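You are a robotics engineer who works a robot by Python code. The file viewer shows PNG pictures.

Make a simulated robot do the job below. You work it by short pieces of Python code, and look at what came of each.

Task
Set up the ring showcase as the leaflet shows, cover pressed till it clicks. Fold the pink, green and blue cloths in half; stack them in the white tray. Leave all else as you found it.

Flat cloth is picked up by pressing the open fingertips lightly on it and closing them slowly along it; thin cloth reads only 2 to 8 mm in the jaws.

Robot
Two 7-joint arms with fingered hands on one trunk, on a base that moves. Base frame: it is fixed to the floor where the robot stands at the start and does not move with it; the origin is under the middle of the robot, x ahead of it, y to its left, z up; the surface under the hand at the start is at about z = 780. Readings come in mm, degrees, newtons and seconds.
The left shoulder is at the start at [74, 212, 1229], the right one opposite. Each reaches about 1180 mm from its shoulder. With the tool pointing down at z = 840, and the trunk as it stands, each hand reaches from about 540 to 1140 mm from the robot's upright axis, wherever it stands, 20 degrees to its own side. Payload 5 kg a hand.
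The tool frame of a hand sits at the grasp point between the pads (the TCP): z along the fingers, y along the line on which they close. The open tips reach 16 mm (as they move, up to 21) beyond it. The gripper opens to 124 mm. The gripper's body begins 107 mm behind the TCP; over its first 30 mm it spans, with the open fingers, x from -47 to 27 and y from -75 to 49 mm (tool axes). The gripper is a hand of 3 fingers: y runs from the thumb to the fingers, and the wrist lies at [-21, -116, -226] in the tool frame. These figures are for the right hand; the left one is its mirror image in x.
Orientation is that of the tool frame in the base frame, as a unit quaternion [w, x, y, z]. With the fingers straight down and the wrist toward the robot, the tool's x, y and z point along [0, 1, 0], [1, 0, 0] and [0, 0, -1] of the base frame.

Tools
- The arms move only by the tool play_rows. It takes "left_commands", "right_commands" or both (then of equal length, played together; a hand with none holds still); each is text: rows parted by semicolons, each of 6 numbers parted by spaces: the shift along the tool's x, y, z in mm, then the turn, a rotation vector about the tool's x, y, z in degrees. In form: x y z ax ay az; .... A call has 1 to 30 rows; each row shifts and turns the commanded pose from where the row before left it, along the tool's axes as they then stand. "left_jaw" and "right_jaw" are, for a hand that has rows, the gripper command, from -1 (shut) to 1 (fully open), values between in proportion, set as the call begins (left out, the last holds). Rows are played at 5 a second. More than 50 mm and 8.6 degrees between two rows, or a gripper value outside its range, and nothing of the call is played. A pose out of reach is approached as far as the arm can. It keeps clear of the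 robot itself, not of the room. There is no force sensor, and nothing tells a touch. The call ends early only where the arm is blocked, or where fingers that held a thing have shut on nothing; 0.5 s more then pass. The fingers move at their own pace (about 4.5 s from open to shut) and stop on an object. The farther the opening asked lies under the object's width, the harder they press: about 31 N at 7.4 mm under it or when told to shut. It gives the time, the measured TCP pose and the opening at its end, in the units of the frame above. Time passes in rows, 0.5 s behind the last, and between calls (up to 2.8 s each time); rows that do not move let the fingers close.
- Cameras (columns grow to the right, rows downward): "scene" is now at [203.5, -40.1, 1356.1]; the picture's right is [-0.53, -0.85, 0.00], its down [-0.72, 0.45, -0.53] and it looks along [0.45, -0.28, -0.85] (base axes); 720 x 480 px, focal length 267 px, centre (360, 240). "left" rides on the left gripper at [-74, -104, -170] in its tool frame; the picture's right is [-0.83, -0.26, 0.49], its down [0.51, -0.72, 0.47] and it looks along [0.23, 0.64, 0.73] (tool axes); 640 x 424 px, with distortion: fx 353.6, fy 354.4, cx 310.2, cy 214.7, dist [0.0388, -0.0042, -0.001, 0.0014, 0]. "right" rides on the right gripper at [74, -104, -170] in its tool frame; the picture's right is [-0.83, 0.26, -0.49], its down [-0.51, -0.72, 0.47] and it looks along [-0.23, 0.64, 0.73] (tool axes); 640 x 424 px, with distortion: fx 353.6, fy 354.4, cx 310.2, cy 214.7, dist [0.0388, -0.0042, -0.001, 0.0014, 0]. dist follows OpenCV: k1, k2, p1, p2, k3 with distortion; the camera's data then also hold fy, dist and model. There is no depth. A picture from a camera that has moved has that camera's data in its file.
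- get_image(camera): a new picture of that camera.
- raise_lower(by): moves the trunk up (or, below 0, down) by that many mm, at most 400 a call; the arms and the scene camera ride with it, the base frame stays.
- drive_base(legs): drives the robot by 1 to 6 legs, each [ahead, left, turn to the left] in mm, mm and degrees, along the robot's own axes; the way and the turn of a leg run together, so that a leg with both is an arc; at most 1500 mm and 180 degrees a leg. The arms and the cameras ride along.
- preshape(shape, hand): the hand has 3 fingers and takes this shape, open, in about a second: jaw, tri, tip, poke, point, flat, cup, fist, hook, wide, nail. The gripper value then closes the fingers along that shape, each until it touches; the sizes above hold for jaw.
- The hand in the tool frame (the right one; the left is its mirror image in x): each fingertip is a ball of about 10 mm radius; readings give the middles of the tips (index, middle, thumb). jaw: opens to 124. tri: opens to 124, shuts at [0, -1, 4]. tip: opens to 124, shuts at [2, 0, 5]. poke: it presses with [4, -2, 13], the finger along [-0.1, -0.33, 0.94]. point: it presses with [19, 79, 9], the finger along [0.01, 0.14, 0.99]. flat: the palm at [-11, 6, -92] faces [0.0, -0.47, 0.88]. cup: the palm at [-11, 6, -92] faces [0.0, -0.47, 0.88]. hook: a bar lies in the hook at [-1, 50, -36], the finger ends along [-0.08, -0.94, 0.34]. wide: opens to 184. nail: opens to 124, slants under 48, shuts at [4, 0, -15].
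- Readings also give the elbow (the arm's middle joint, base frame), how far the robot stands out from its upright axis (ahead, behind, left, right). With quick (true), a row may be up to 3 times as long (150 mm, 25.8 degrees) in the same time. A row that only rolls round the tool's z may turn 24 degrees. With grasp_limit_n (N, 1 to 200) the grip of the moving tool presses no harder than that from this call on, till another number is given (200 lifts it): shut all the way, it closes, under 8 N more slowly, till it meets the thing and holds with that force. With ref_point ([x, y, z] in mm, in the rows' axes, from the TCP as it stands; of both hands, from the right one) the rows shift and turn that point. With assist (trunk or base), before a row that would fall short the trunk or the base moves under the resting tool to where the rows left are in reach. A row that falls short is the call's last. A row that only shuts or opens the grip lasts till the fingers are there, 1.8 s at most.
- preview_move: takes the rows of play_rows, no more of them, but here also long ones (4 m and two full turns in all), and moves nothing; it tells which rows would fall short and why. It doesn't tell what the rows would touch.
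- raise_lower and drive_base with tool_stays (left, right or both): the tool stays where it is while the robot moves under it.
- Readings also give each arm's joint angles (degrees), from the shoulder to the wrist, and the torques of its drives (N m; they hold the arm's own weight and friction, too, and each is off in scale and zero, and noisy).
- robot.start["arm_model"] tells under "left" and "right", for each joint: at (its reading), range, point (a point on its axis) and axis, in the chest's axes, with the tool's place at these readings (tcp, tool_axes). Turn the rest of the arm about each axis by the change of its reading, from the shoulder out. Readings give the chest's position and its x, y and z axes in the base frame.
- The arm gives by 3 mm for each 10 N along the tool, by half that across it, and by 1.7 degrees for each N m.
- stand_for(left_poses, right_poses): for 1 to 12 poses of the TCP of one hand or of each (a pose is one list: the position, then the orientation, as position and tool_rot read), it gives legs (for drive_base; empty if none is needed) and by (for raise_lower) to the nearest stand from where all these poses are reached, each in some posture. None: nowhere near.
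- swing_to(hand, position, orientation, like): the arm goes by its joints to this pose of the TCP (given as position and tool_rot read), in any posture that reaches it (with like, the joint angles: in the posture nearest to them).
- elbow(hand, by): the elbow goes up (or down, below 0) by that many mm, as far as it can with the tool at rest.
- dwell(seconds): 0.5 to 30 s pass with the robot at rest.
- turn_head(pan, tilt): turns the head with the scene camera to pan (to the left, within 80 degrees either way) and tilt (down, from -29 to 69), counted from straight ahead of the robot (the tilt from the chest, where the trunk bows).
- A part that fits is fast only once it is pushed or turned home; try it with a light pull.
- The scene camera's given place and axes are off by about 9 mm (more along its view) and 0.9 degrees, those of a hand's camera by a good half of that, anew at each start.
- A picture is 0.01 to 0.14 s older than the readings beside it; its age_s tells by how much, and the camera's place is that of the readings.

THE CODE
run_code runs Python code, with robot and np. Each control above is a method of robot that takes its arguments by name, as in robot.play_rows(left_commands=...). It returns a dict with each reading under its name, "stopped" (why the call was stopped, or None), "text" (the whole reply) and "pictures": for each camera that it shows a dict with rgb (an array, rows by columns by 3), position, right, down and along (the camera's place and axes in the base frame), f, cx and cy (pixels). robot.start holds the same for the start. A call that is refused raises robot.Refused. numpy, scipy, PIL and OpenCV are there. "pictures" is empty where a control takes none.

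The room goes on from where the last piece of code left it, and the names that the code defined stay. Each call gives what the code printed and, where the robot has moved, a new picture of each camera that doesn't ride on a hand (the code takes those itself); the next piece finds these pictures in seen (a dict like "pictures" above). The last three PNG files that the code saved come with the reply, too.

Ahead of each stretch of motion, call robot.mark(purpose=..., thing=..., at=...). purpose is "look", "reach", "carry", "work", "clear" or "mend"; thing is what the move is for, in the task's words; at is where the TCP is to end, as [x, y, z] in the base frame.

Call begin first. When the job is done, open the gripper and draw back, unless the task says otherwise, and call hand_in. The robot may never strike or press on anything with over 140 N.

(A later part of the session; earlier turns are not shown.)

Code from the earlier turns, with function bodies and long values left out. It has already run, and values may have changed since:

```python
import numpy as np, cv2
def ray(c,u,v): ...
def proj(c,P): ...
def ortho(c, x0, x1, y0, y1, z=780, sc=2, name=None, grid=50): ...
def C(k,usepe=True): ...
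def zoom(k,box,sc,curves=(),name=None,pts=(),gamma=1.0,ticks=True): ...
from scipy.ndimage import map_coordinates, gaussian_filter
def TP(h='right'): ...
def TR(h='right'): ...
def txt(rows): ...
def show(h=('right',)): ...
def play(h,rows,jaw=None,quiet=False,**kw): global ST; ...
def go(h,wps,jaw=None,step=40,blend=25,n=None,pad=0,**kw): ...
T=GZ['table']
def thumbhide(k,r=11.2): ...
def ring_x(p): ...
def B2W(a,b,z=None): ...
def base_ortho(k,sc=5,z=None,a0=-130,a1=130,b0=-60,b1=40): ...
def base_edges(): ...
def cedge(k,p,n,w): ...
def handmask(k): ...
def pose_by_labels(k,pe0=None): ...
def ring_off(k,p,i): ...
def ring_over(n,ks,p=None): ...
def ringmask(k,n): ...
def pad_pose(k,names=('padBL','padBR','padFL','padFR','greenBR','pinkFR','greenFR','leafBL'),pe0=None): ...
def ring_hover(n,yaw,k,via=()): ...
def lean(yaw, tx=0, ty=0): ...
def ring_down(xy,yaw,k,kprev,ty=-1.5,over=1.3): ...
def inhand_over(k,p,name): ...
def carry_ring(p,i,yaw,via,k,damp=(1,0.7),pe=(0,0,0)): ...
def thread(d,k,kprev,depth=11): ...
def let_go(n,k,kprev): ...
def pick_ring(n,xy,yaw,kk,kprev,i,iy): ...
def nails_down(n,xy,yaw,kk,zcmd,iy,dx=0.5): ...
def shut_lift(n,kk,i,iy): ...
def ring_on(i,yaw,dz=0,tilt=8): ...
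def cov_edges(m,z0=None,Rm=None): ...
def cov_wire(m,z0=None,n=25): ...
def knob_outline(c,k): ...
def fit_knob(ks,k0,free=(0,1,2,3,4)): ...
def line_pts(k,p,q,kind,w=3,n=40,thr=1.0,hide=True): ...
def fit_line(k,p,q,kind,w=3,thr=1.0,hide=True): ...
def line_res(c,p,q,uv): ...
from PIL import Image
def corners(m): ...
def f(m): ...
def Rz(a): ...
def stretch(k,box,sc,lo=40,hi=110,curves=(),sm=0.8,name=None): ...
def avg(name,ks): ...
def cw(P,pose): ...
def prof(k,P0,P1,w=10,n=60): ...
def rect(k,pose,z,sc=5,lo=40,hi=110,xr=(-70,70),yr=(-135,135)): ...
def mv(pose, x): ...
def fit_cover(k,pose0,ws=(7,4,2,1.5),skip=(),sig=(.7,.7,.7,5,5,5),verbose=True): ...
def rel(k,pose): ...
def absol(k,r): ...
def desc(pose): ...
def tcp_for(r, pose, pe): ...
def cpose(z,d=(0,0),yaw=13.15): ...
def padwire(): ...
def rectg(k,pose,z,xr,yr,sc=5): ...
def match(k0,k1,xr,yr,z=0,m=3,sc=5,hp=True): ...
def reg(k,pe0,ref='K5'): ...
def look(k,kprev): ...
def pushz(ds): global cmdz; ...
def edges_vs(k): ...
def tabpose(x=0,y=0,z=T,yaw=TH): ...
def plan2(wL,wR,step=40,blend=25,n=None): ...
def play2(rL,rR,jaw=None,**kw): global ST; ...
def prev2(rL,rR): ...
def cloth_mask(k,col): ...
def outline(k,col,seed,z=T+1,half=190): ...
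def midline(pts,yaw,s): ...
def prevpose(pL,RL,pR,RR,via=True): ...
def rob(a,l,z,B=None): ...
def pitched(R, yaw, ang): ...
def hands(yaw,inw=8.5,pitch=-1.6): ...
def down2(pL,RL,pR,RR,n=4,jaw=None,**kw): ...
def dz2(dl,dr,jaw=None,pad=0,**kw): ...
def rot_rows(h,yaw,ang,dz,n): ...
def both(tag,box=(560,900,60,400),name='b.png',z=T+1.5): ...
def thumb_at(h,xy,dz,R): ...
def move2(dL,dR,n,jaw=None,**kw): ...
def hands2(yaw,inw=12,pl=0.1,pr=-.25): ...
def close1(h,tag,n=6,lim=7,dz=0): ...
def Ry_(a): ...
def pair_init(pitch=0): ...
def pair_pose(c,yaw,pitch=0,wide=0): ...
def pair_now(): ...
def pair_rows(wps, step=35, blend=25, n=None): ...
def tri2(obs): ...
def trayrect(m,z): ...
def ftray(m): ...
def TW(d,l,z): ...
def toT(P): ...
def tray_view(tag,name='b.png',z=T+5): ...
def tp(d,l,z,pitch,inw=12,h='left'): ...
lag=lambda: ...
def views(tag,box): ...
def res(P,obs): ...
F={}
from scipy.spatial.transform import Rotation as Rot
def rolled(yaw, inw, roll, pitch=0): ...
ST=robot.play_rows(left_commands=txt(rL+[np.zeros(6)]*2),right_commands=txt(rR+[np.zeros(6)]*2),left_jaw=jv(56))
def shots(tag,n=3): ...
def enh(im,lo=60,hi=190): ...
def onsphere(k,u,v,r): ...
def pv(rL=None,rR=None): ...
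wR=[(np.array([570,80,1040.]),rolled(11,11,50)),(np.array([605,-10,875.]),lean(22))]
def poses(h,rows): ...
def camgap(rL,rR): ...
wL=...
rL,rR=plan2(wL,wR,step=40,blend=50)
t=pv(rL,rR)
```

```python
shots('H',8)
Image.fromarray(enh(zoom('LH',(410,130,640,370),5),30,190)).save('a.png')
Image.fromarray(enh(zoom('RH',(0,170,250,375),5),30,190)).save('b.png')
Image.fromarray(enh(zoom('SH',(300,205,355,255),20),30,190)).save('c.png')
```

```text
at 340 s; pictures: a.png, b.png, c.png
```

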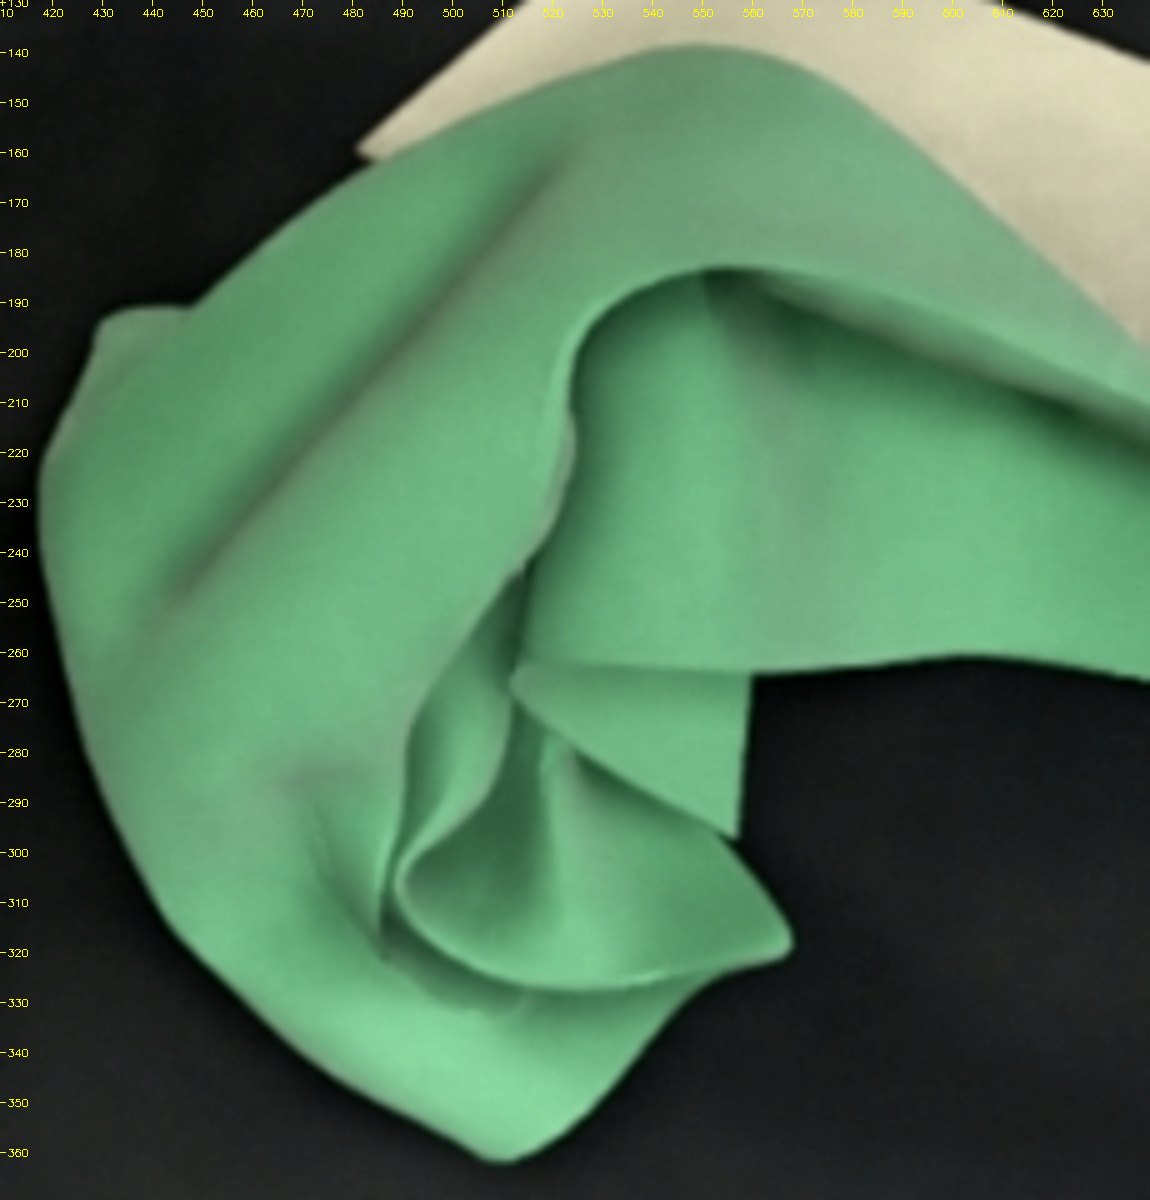

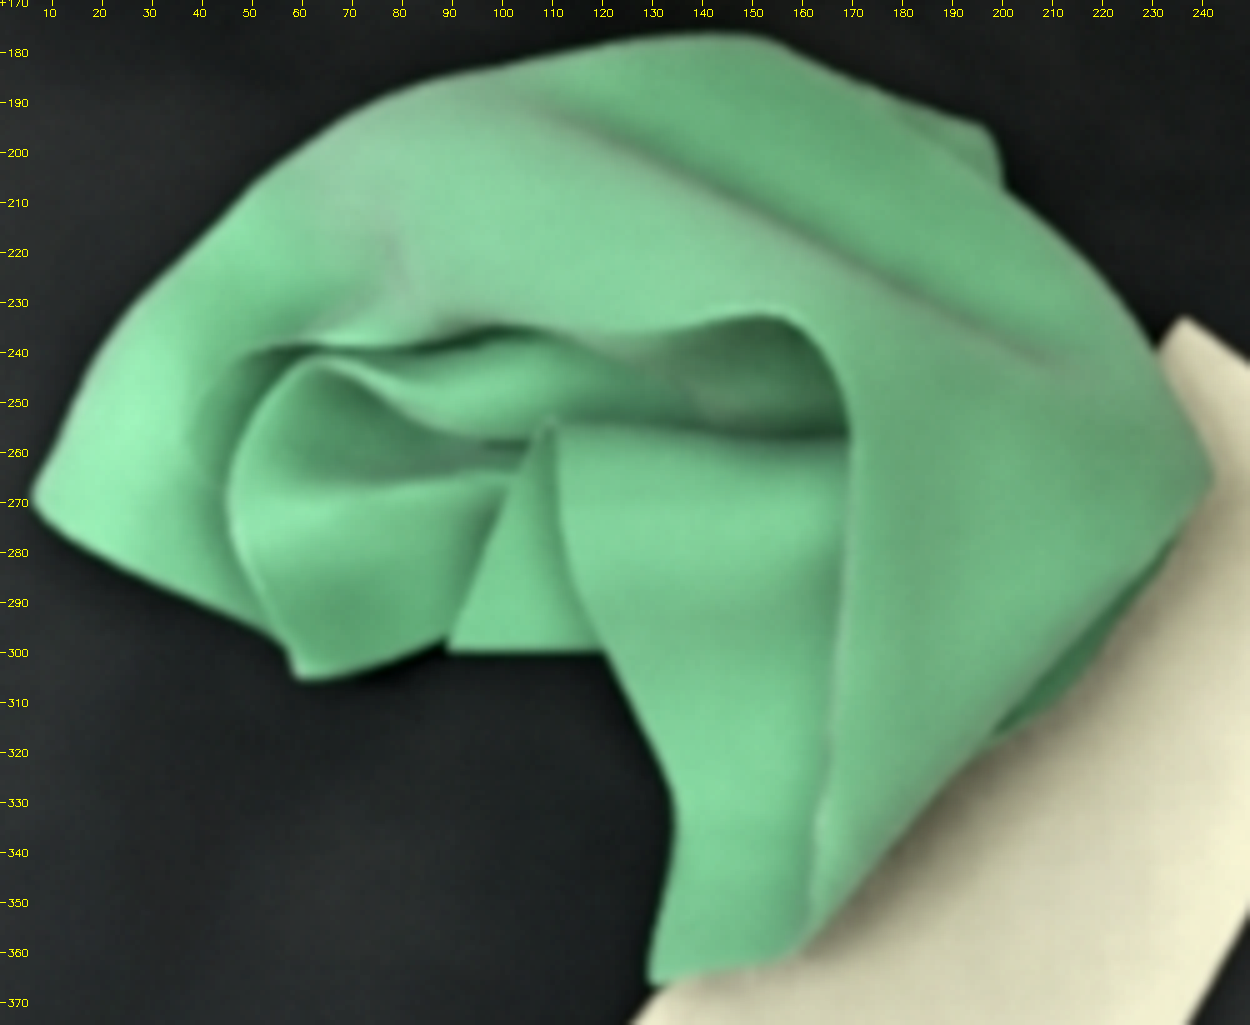

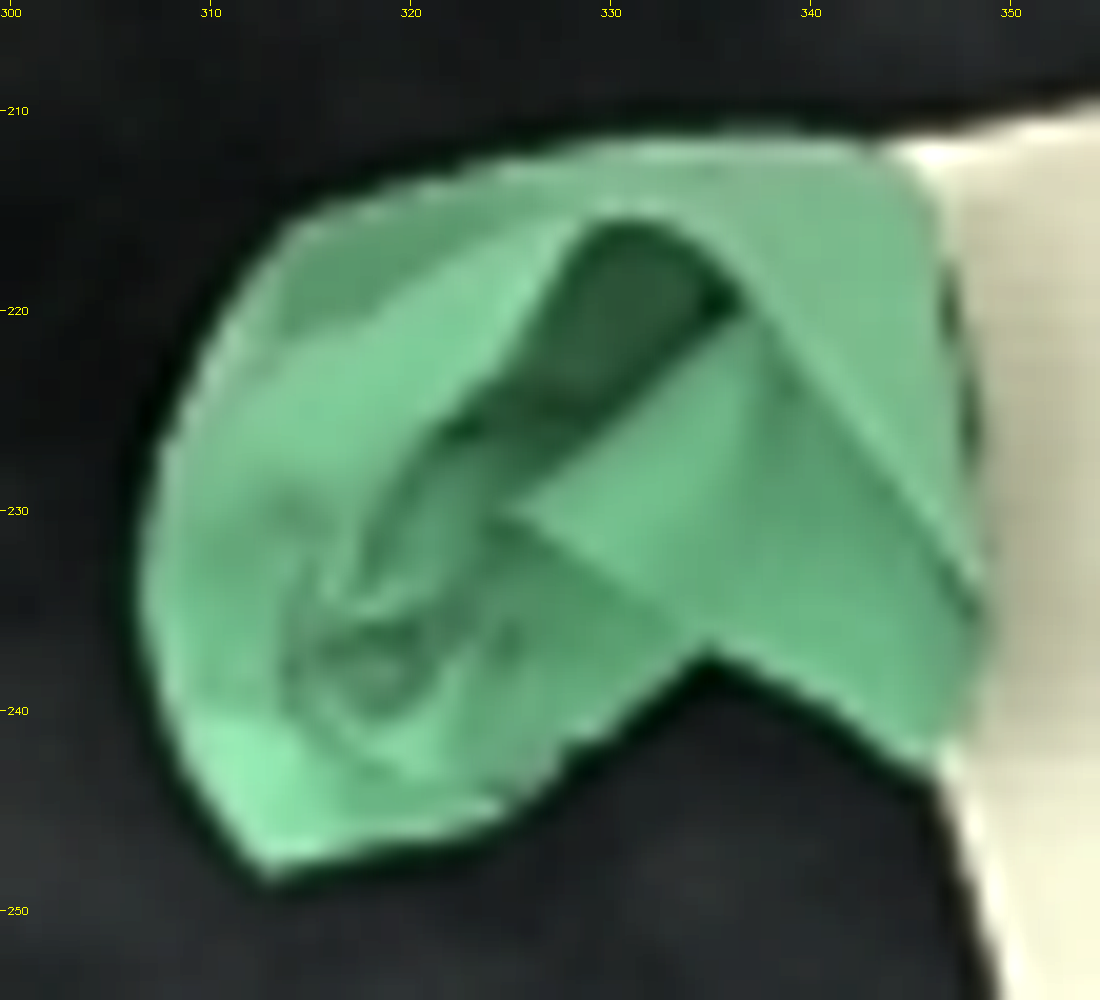

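```python
feats={'apex':[('LH',512,265),('RH',109,254),('SH',324.5,230.3)],
 'cornerA':[('LH',557,297.5),('RH',89,299.5),('SH',328.8,242)],
 'lipR':[('LH',568,319),('RH',59,305),('SH',324.5,245)],
 'tipF':[('LH',510,362),('RH',6,269),('SH',313,248)],
 'loop':[('LH',489,307),('RH',62,242)],
 'arch':[('LH',535,187),('RH',160,235),('SH',330.5,215.3)],
 'midedge':[('RH',129,366),('SH',346,243.5)],
 'backtip':[('LH',430,193),('RH',197,195)],
 'crease':[('LH',486,321),('RH',48,241)]}
for n,o in feats.items():
    P=tri2(o);F[n]=P;print(n,P.round(1),'h',round(P[2]-T,1),res(P,o))
# dense stereo between the two hand cameras by a height sweep
box=(490,660,0,170)
def od(k,z,sc=3): return ortho(C(k),*box,z=z,sc=sc,grid=0).astype(float).mean(2)
zs=np.arange(T-2,T+60,1.5);cost=[]
for z in zs:
    a,b=od('LH',z),od('RH',z);a=gaussian_filter(a,1.5)-gaussian_filter(a,7);b=gaussian_filter(b,1.5)-gaussian_filter(b,7)
    cost.append(gaussian_filter(a*b,7)/np.sqrt(gaussian_filter(a*a,7)*gaussian_filter(b*b,7)+1e-2))
cost=np.array(cost);Hm=zs[cost.argmax(0)]-T;Q=cost.max(0)
im=cv2.applyColorMap(np.clip(Hm*255/55,0,255).astype(np.uint8),cv2.COLORMAP_JET)[...,::-1]*(Q>.6)[...,None]
Image.fromarray(np.hstack([cv2.resize(im.astype(np.uint8),None,fx=1.6,fy=1.6),cv2.resize(enh(ortho(C('LH'),*box,z=T+20,sc=3),30,190),None,fx=1.6,fy=1.6)])).save('a.png')
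```

```text
apex [553.   93.3 809.4] h 30.5 [[2.0, -0.9], [1.9, 1.1], [-0.8, 0.1]]
cornerA [533.9  81.9 781.6] h 2.7 [[0.4, 1.0], [1.8, 1.8], [-0.5, -0.2]]
lipR [518.8  88.6 788.8] h 9.9 [[-3.0, 4.5], [-0.0, 0.8], [0.8, -0.6]]
tipF [512.3 124.8 782.9] h 4.0 [[0.6, 1.0], [2.0, 2.0], [-0.5, -0.3]]
loop [539.3 118.1 802.5] h 23.6 [[0.0, 0.0], [0.0, -0.0]]
arch [563.2  71.7 859.7] h 80.8 [[0.5, 0.5], [2.0, 3.3], [-0.8, -0.3]]
midedge [526.5  32.6 781.4] h 2.5 [[1.4, 1.6], [-0.5, 0.0]]
backtip [640.1 106.4 789.5] h 10.6 [[-0.0, -0.0], [-0.0, 0.0]]
crease [534.3 123.9 799.2] h 20.3 [[-0.5, -0.6], [-0.6, 0.5]]
at 340 s; pictures: a.png
```

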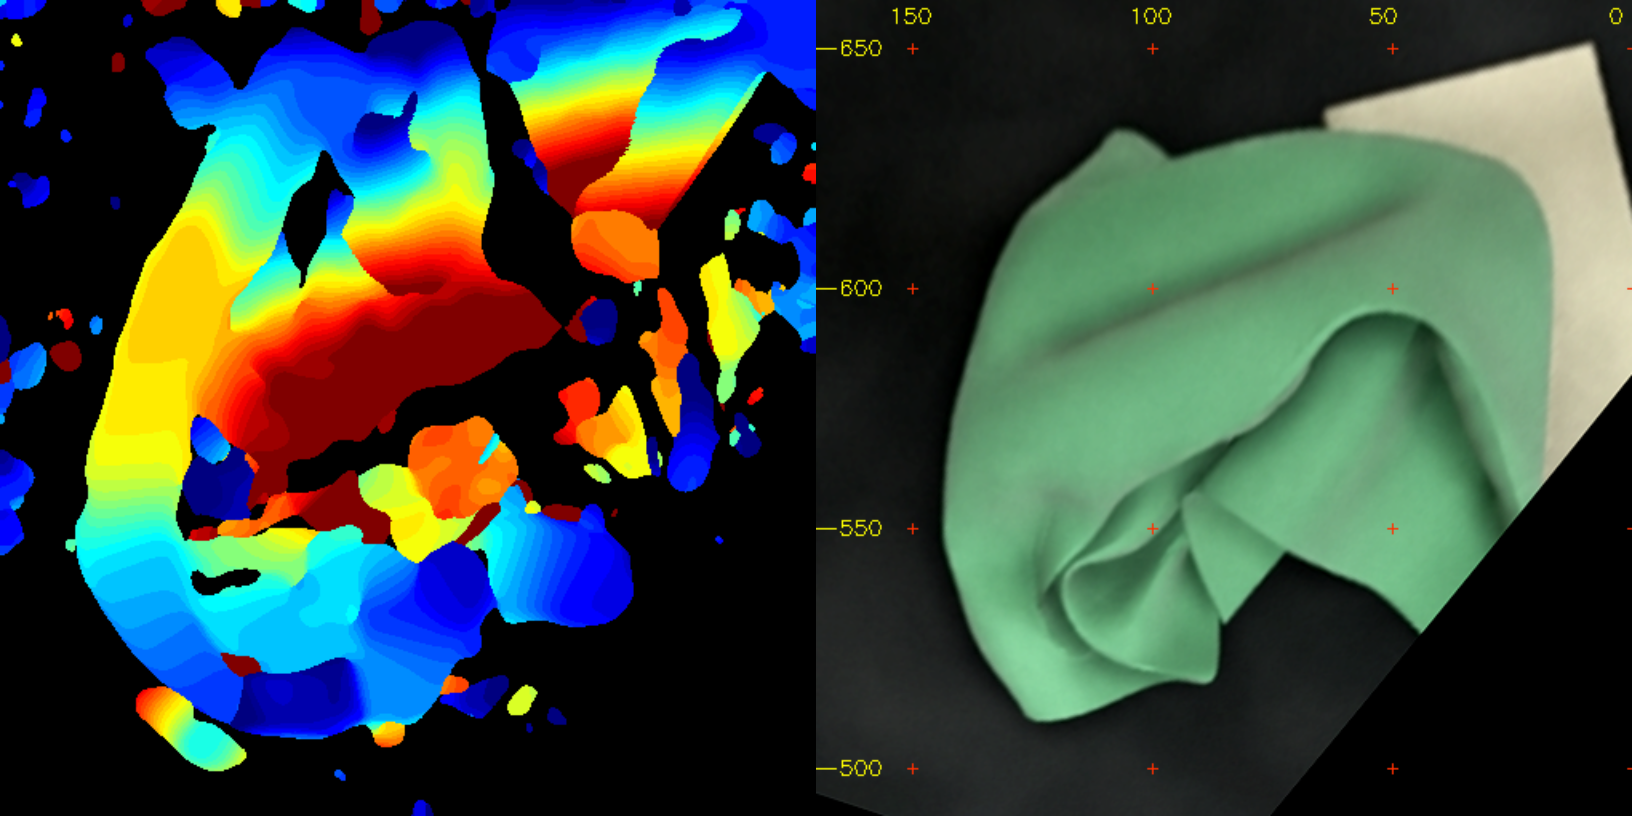

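```python
def densify(pl,step=.5):
    pl=np.array(pl,float);s=np.r_[0,np.cumsum(np.linalg.norm(np.diff(pl,axis=0),axis=1))];t=np.arange(0,s[-1],step);return np.c_[np.interp(t,s,pl[:,0]),np.interp(t,s,pl[:,1])]
def match(k1,pts,k2,pl,tr=(120,420),off=(0,0)):
    D=densify(pl)+off;out=[]
    for u,v in pts:
        c=C(k1);d=ray(c,u,v);d/=np.linalg.norm(d);ts=np.arange(*tr,.5);P=np.array(c['position'])+ts[:,None]*d
        uv=proj(C(k2),P);e=np.linalg.norm(uv[:,None]-D[None],axis=2).min(1)
        loc=[i for i in range(1,len(e)-1) if e[i]<=e[i-1] and e[i]<e[i+1] and e[i]<2.5 and P[i,2]>T-5]
        keep=[]
        for i in loc:
            if not keep or i-keep[-1]>8: keep.append(i)
        out.append([P[i] for i in keep])
    return out
rimL=[(640,211),(600,193),(575,185),(555,182.5),(540,185),(528,193),(523,208),(524,222),(521,235),(513,244),(503,256),(492,272),(490,290),(487,310),(486,321)]
rimR=[(162,355),(164,330),(167,295),(169.5,260),(168,243),(162,235),(152,232),(135,235.5),(120,236),(110,235),(98,234),(85,238),(62,238),(48,241)]
for p,o in zip(rimL,match('LH',rimL,'RH',rimR,off=(1,2))): print(p,[(q.round(0).tolist(),proj(C('SH'),q)[0].round(1).tolist()) for q in o])
Image.fromarray(np.hstack([enh(zoom('LH',(470,170,570,290),8),70,170),enh(zoom('RH',(80,190,180,310),8),70,180)])).save('a.png')
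```

```text
(640, 211) [([512.0, 75.0, 915.0], [324.8, 213.8]), ([544.0, 34.0, 824.0], [344.1, 228.8])]
(600, 193) [([527.0, 74.0, 904.0], [326.3, 212.7]), ([553.0, 49.0, 845.0], [338.5, 221.5])]
(575, 185) [([540.0, 71.0, 890.0], [328.2, 213.0]), ([558.0, 57.0, 853.0], [335.4, 217.9])]
(555, 182.5) [([550.0, 71.0, 879.0], [328.8, 213.1]), ([562.0, 63.0, 857.0], [332.9, 215.9])]
(540, 185) [([559.0, 72.0, 868.0], [329.1, 214.0]), ([565.0, 68.0, 856.0], [331.1, 215.4])]
(528, 193) [([564.0, 75.0, 856.0], [328.7, 215.6]), ([570.0, 72.0, 846.0], [330.3, 216.8])]
(523, 208) [([560.0, 80.0, 852.0], [326.8, 217.8]), ([578.0, 71.0, 817.0], [331.8, 221.9])]
(524, 222) [([554.0, 84.0, 850.0], [325.4, 219.8]), ([583.0, 68.0, 788.0], [333.7, 227.5])]
(521, 235) [([550.0, 88.0, 847.0], [323.8, 221.7])]
(513, 244) [([551.0, 92.0, 840.0], [322.7, 223.5])]
(503, 256) [([552.0, 98.0, 829.0], [321.0, 225.9])]
(492, 272) [([552.0, 106.0, 815.0], [318.8, 229.4])]
(490, 290) [([547.0, 112.0, 806.0], [316.8, 233.0])]
(487, 310) [([539.0, 120.0, 802.0], [314.1, 236.3])]
(486, 321) [([535.0, 124.0, 796.0], [312.9, 238.6])]
at 340 s; pictures: a.png
```

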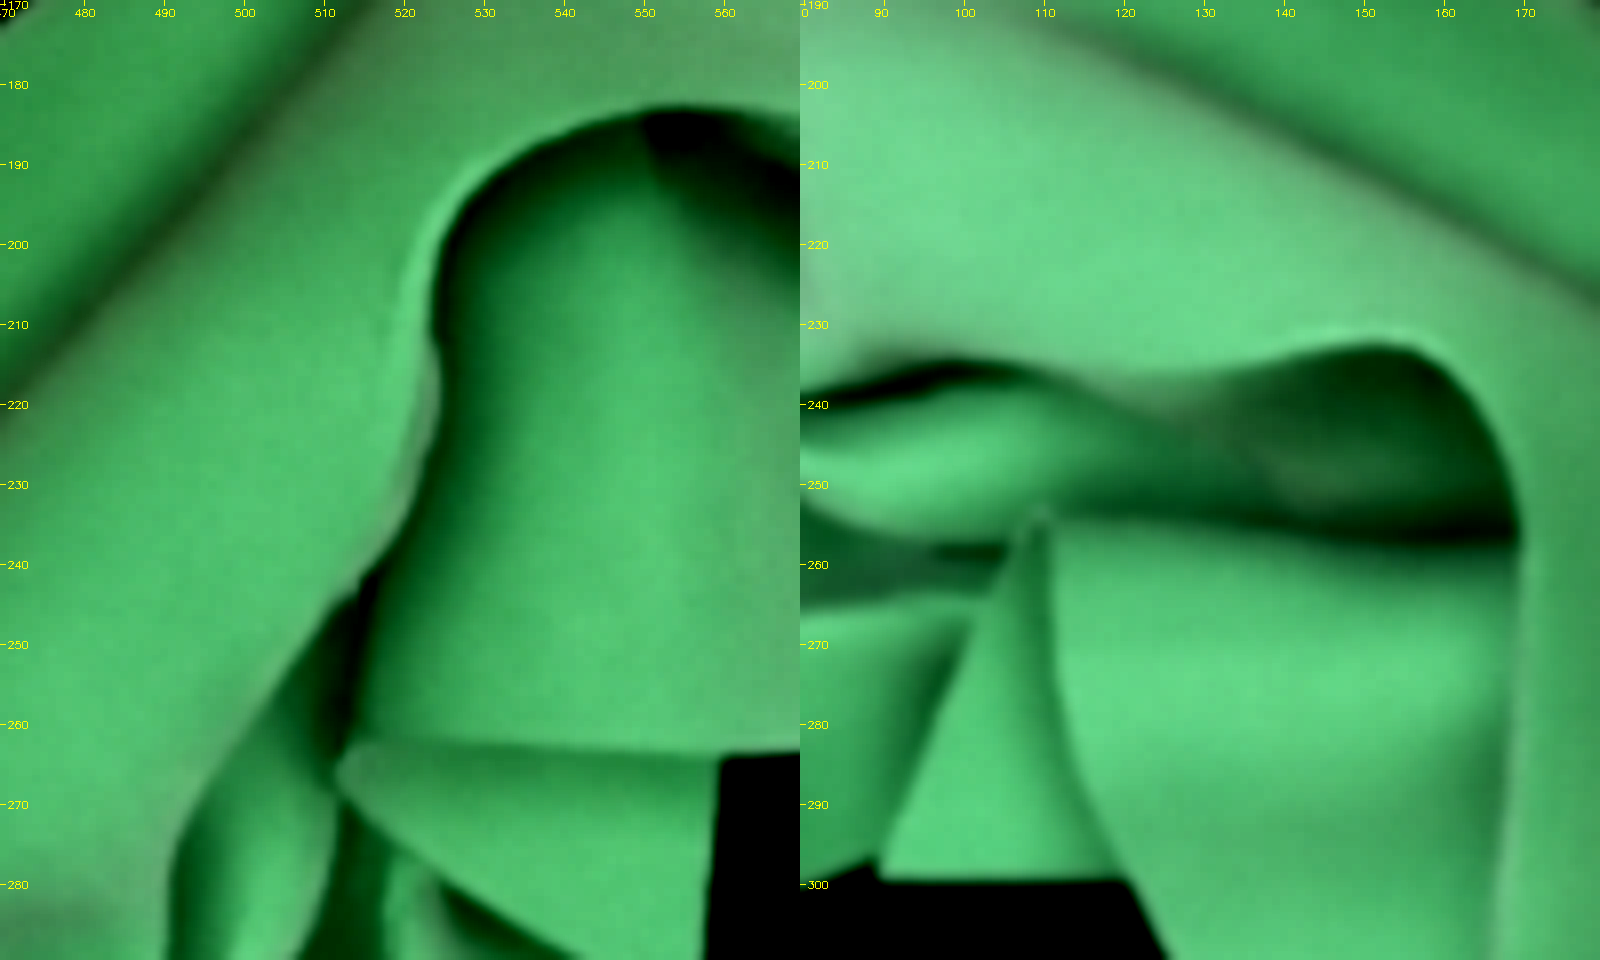

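```python
ax=np.array([0,1.,0]);RG=Rot.from_rotvec(-ax*np.radians(40)).as_matrix()@lean(0);print(RG.round(2))
G1=np.array([578,75,845.]);pre=G1-RG[:,2]*45
wL=[(np.array([545,150,895.]),Rot.from_rotvec(-ax*np.radians(22)).as_matrix()@lean(0)),(pre,RG)]
wR=[(np.array([585,-135,925.]),lean(25))]
rL,rR=plan2(wL,wR,step=35,blend=50)
t=pv(rL,rR);print(len(rL),t[0],camgap(rL,rR));assert t[0].startswith('every') and min(camgap(rL,rR))>=70
robot.mark(purpose='mend',thing='green cloth',at=[float(x) for x in G1])
play2(rL,rR,(34,50));print(ST['left_elbow'],ST['right_elbow'])
shots('I',3)
tips=[G1+RG@np.array(t_) for t_ in ST['left_fingertips']]
Image.fromarray(np.hstack([zoom('LI',(160,100,560,424),2.2,pts=tips),zoom('RI',(0,0,400,324),2.2,pts=tips)])).save('a.png')
```

```text
[[ 0.   0.8  0.6]
 [ 1.   0.   0. ]
 [ 0.   0.6 -0.8]]
9 every row is in reach [115, 122, 135, 150, 164, 179, 195, 207, 214]
left t 342.0 p [548.3  74.4 879.1] yaw -0.1 z-axis [0.641, 0.003, -0.768] gap 32.5 [[-7.6, 26.8, 4.4], [15.7, 26.0, 4.9], [-0.2, -28.0, 3.6]] q [58.8, 28.6, -56.3, 118.9, -20.1, -62.3, 60.7] tau [26.38, 2.99, 16.54, 7.95, -1.36, 1.69, 0.54] stopped None
right t 342.0 p [ 584.6 -135.6  924.4] yaw 25.0 z-axis [-0.001, -0.002, -1.0] gap 49.3 [[8.8, 34.8, 5.2], [-15.6, 36.0, 4.6], [0.0, -35.9, 3.1]] q [117.7, 63.1, -99.4, 115.6, 57.4, -54.8, 50.9] tau [32.96, -1.19, 21.69, 0.89, -0.77, 0.82, 0.31] stopped None
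[45.9, 428.1, 864.0] [272.0, -583.1, 1220.0]
at 342 s; pictures: scene, a.png
```

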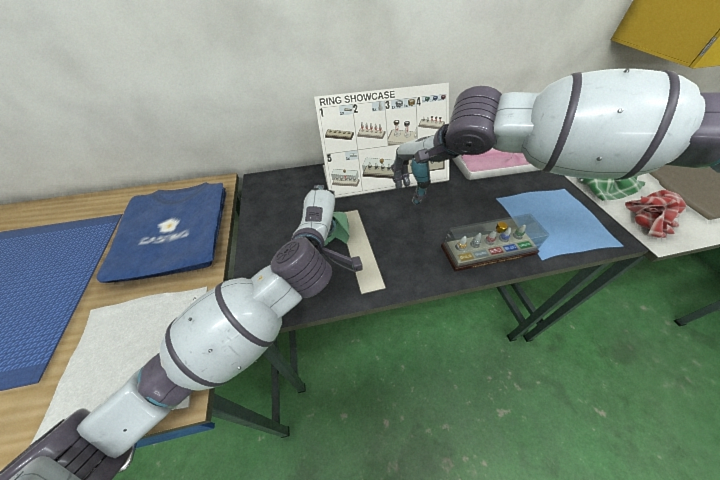

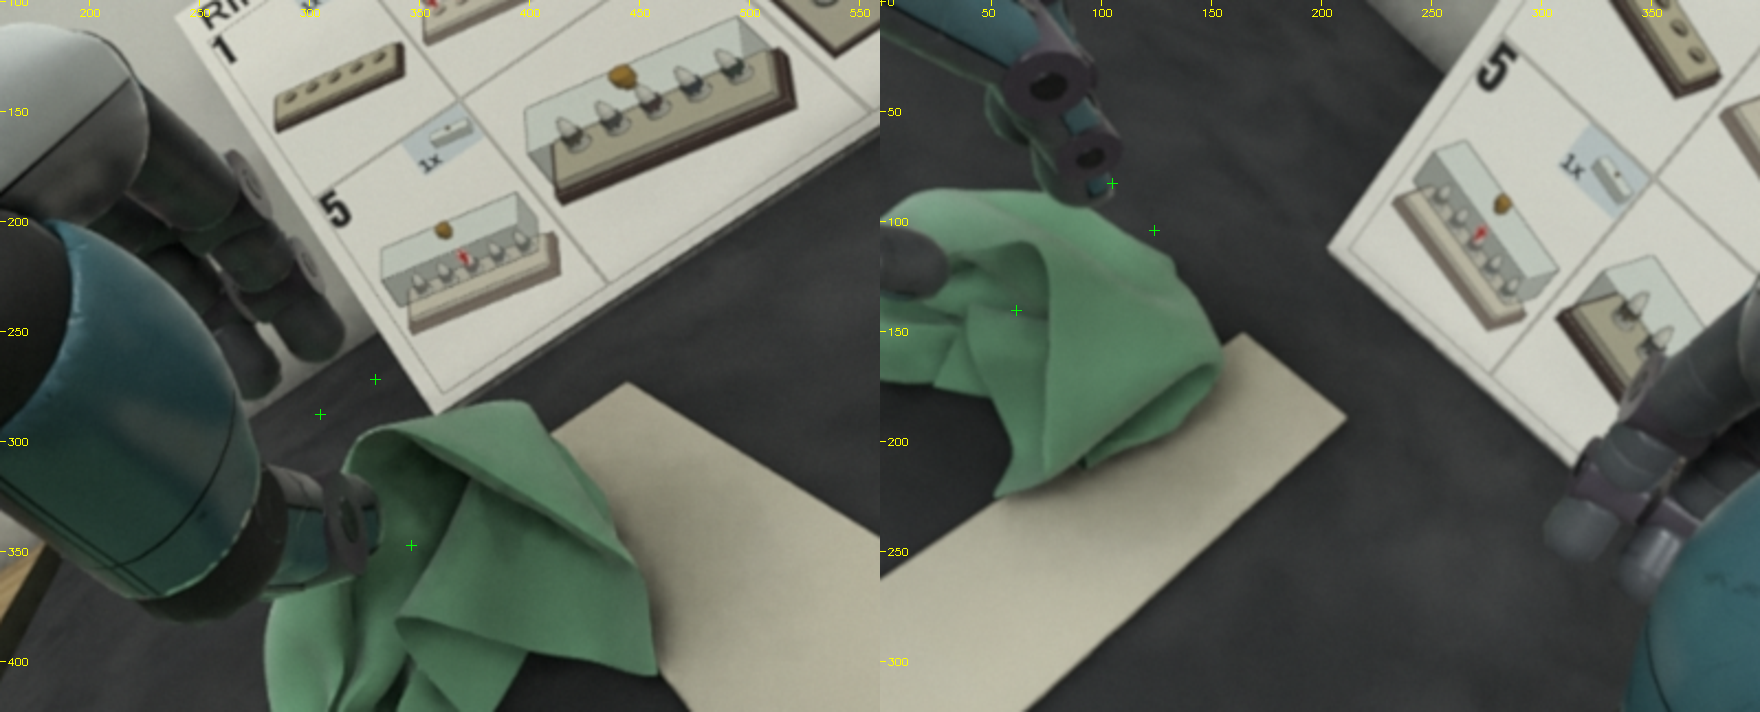

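```python
ST=robot.elbow(hand='left',by=90);print(ST['left_elbow'],ST['left_position'],ST['stopped'])
go('left',[(G1+RG[:,2]*2,RG)],step=18)
print(ST['left_elbow'])
play('left',[np.zeros(6)]*4,0,grasp_limit_n=200)
shots('J',2)
Image.fromarray(np.hstack([zoom('LJ',(200,170,500,424),3),zoom('RJ',(0,0,300,254),3)])).save('a.png')
```

```text
[103.8, 483.8, 951.9] [549.2, 74.4, 878.1] None
left t 344.3 p [579.8  75.1 843.3] yaw 0.1 z-axis [0.639, -0.003, -0.77] gap 32.5 [[-7.6, 26.8, 4.4], [15.7, 26.0, 4.9], [-0.2, -28.0, 3.6]] q [74.2, 32.9, -75.4, 112.0, -21.0, -62.8, 80.0] tau [29.43, 1.89, 20.39, 6.7, -1.69, 0.91, 0.73] stopped None
[109.1, 470.9, 943.1]
left t 346.7 p [579.1  74.9 843.7] yaw 0.1 z-axis [0.641, -0.003, -0.768] gap 0.0 [[-8.9, 4.4, 5.2], [18.1, 1.6, 4.7], [1.3, -9.5, 3.9]] q [74.2, 33.0, -75.4, 112.1, -21.0, -62.8, 79.9] tau [30.2, 1.2, 19.86, 5.56, -1.54, 0.78, 0.78] stopped None
at 347 s; pictures: scene, a.png
```

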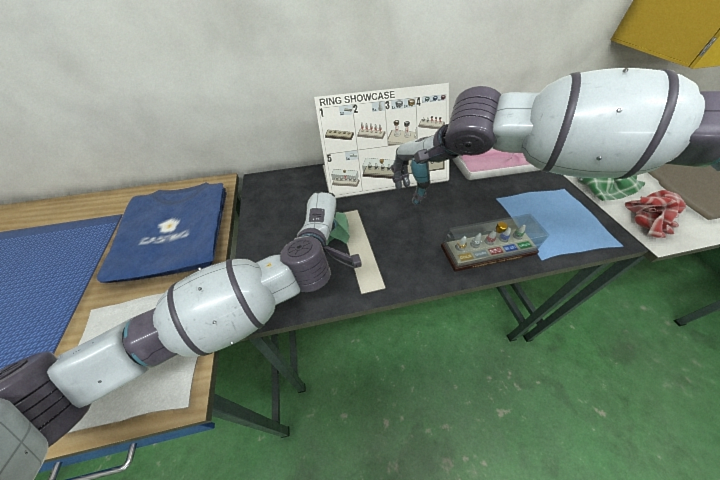

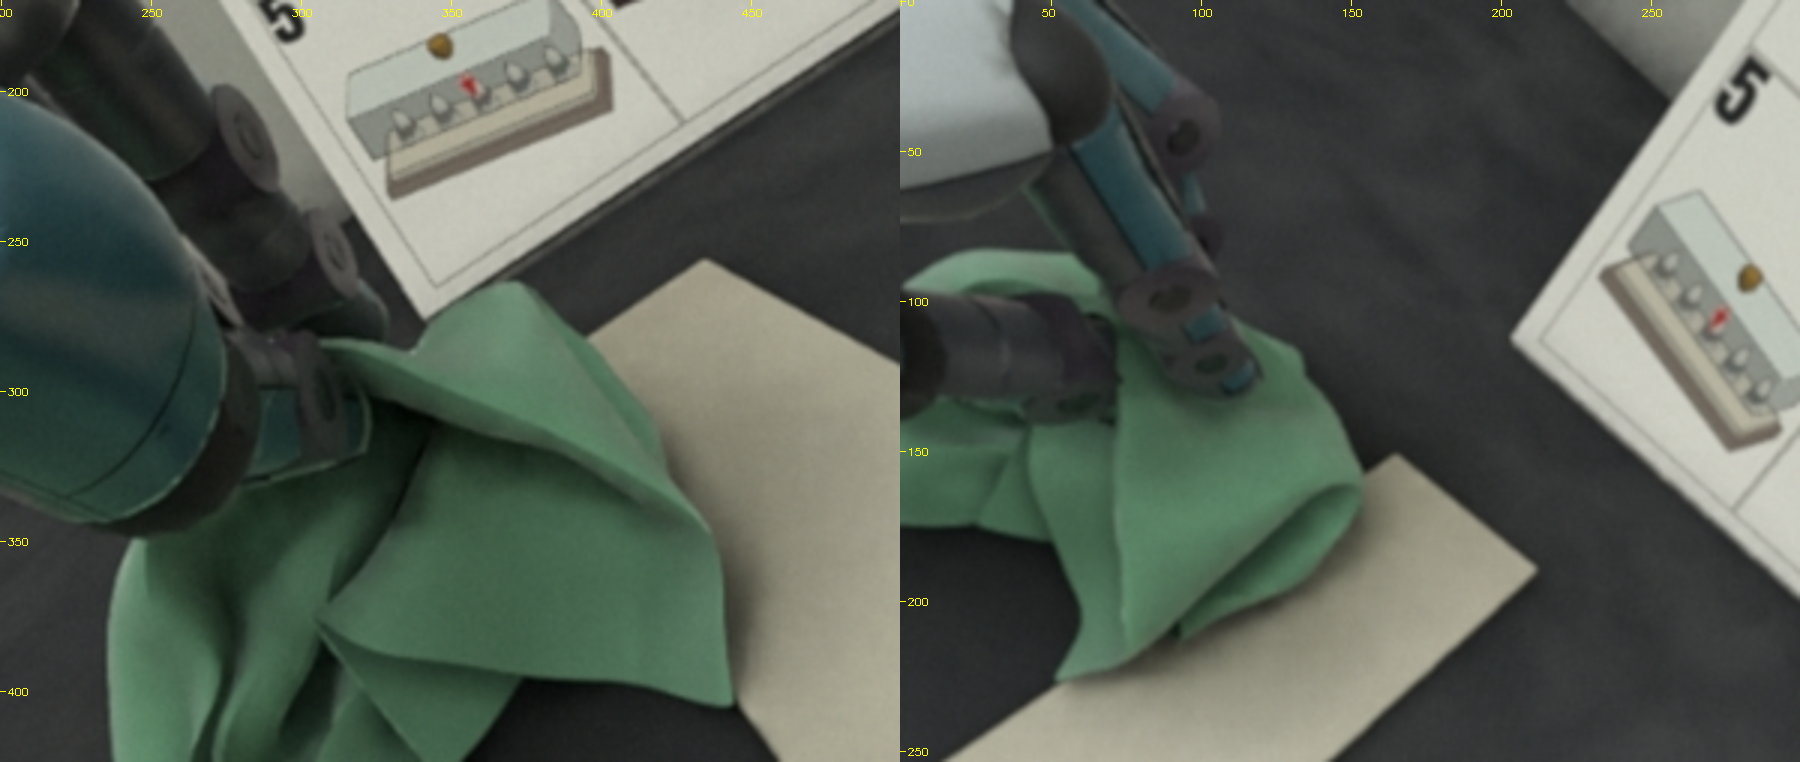

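```python
wL=[(np.array([570,95,950.]),Rot.from_rotvec(-ax*np.radians(25)).as_matrix()@lean(0)),(np.array([545,135,1125.]),lean(0))]
RR=rolled(15,0,-65)
wR=[(np.array([575,-40,945.]),RR)]
rL,rR=plan2(wL,wR,step=32,blend=50)
t=pv(rL,rR);print(len(rL),t[0],camgap(rL,rR));assert t[0].startswith('every') and min(camgap(rL,rR))>=70
robot.mark(purpose='mend',thing='green cloth',at=[545,135,1125])
ST=robot.play_rows(left_commands=txt(rL+[np.zeros(6)]*3),right_commands=txt(rR+[np.zeros(6)]*3));show(('left','right'));print(ST['left_elbow'],ST['right_elbow'])
shots('K',1)
Image.fromarray(np.hstack([zoom('LK',(0,0,640,424),1.4),zoom('RK',(0,0,640,424),1.4)])).save('a.png')
Image.fromarray(zoom('SK',(220,60,440,280),5)).save('b.png')
```

```text
14 every row is in reach [224, 214, 202, 193, 189, 190, 197, 210, 228, 250, 274, 302, 321, 331]
left t 353.4 p [ 544.6  134.1 1125.1] yaw 0.0 z-axis [0.0, 0.0, -1.0] gap 0.0 [[-8.9, 4.4, 5.2], [18.1, 1.6, 4.7], [1.3, -9.5, 3.9]] q [105.8, 32.2, -59.1, 110.0, 55.6, -95.9, 53.1] tau [38.54, -0.32, 22.01, -3.53, -1.14, 1.38, 0.67] stopped None
right t 353.4 p [575.7 -40.8 945.7] yaw 14.7 z-axis [-0.23, 0.877, -0.421] gap 49.3 [[8.8, 34.8, 5.2], [-15.6, 36.0, 4.6], [0.0, -35.9, 3.1]] q [87.5, 65.1, -77.3, 105.9, 125.5, -14.3, 19.3] tau [30.74, 10.17, 22.58, 3.67, 0.18, 1.12, 0.12] stopped None
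[212.9, 490.8, 1155.8] [231.1, -600.8, 1116.1]
at 354 s; pictures: scene, a.png, b.png
```

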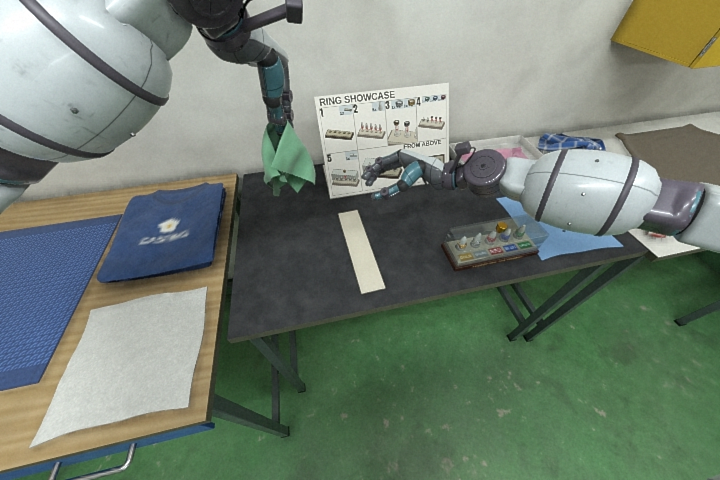

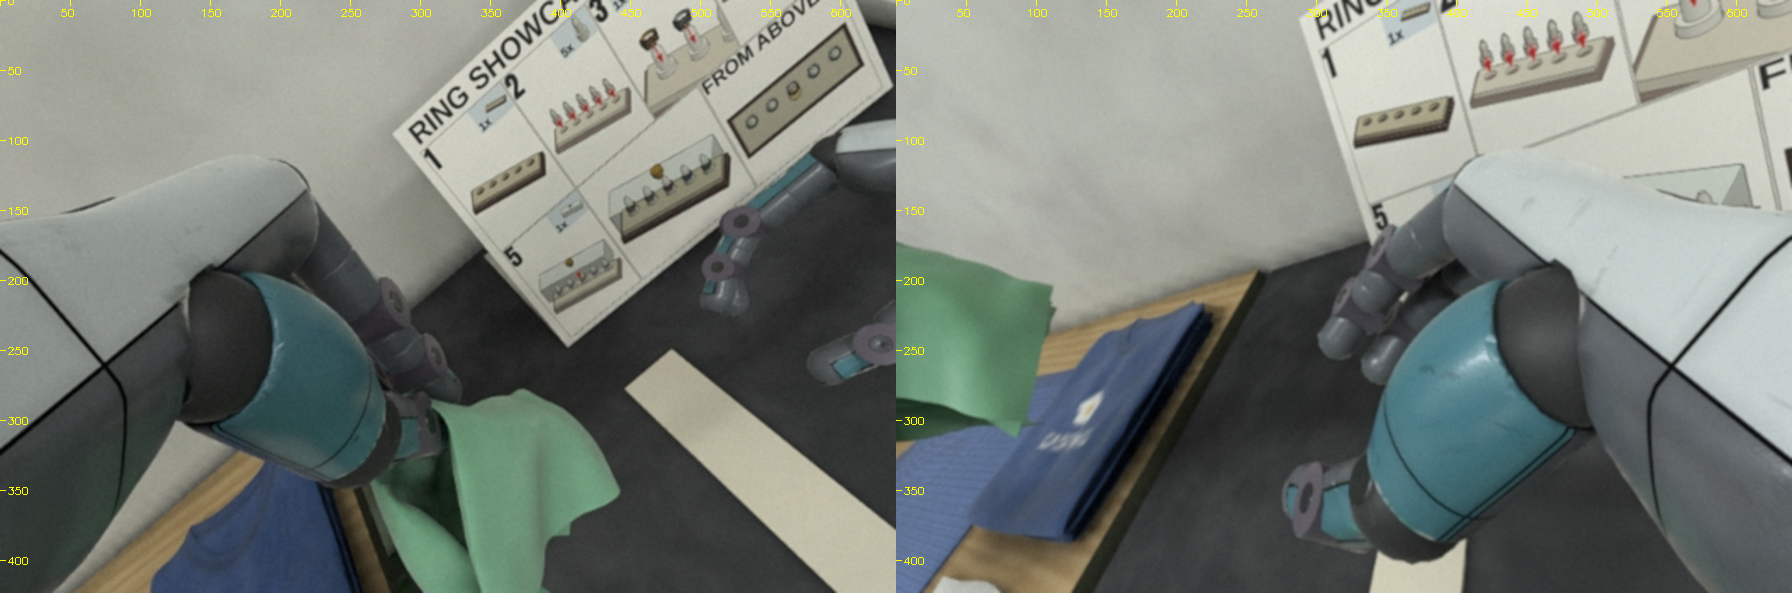

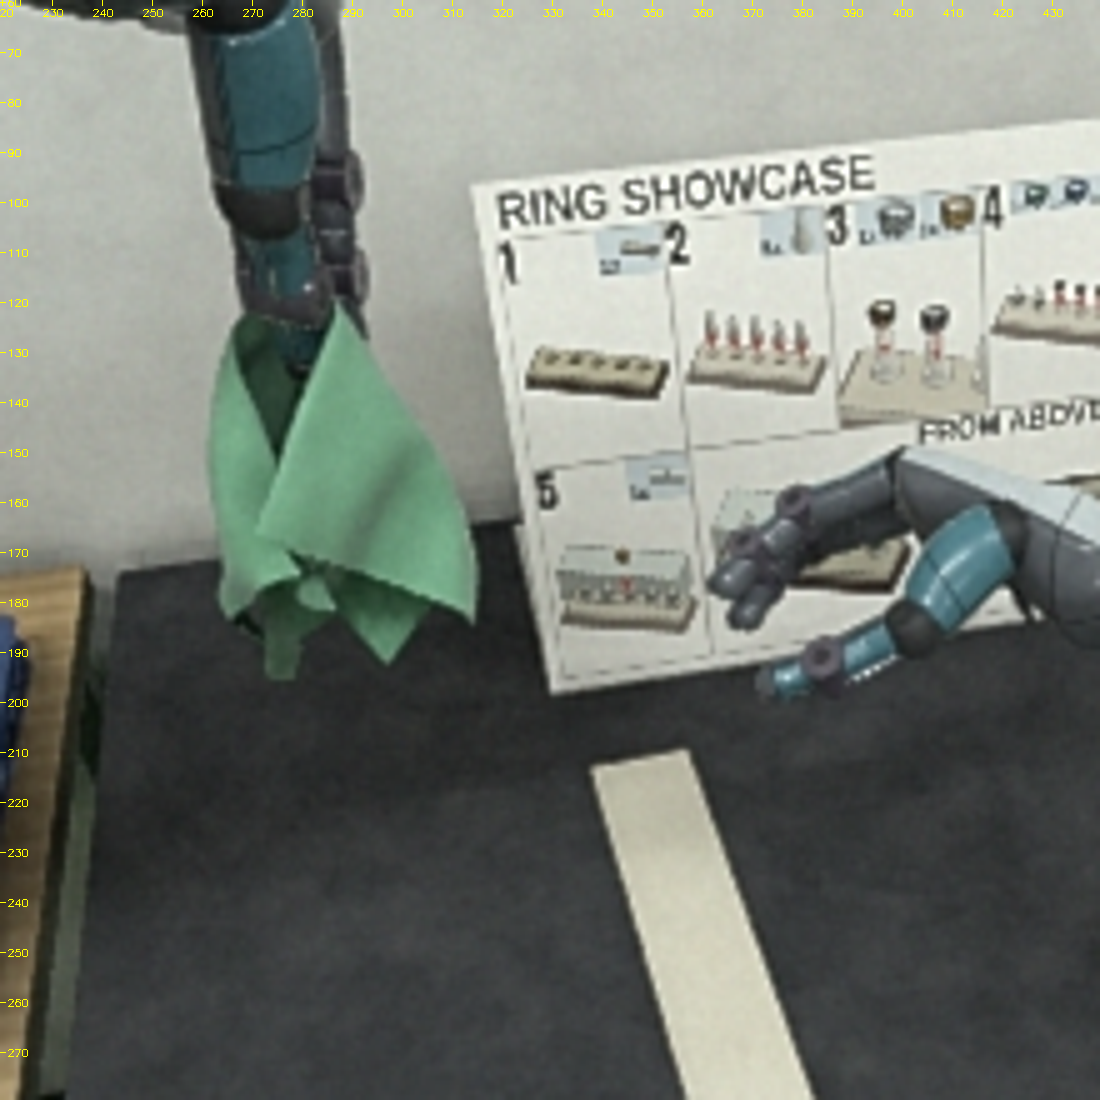

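```python
shots('M',3)
Image.fromarray(enh(zoom('LM',(250,260,470,424),5),30,200)).save('a.png')
Image.fromarray(enh(zoom('RM',(0,160,160,330),6),20,170)).save('b.png')
Image.fromarray(enh(zoom('SM',(250,105,330,215),11),30,190)).save('c.png')
```

```text
at 356 s; pictures: a.png, b.png, c.png
```

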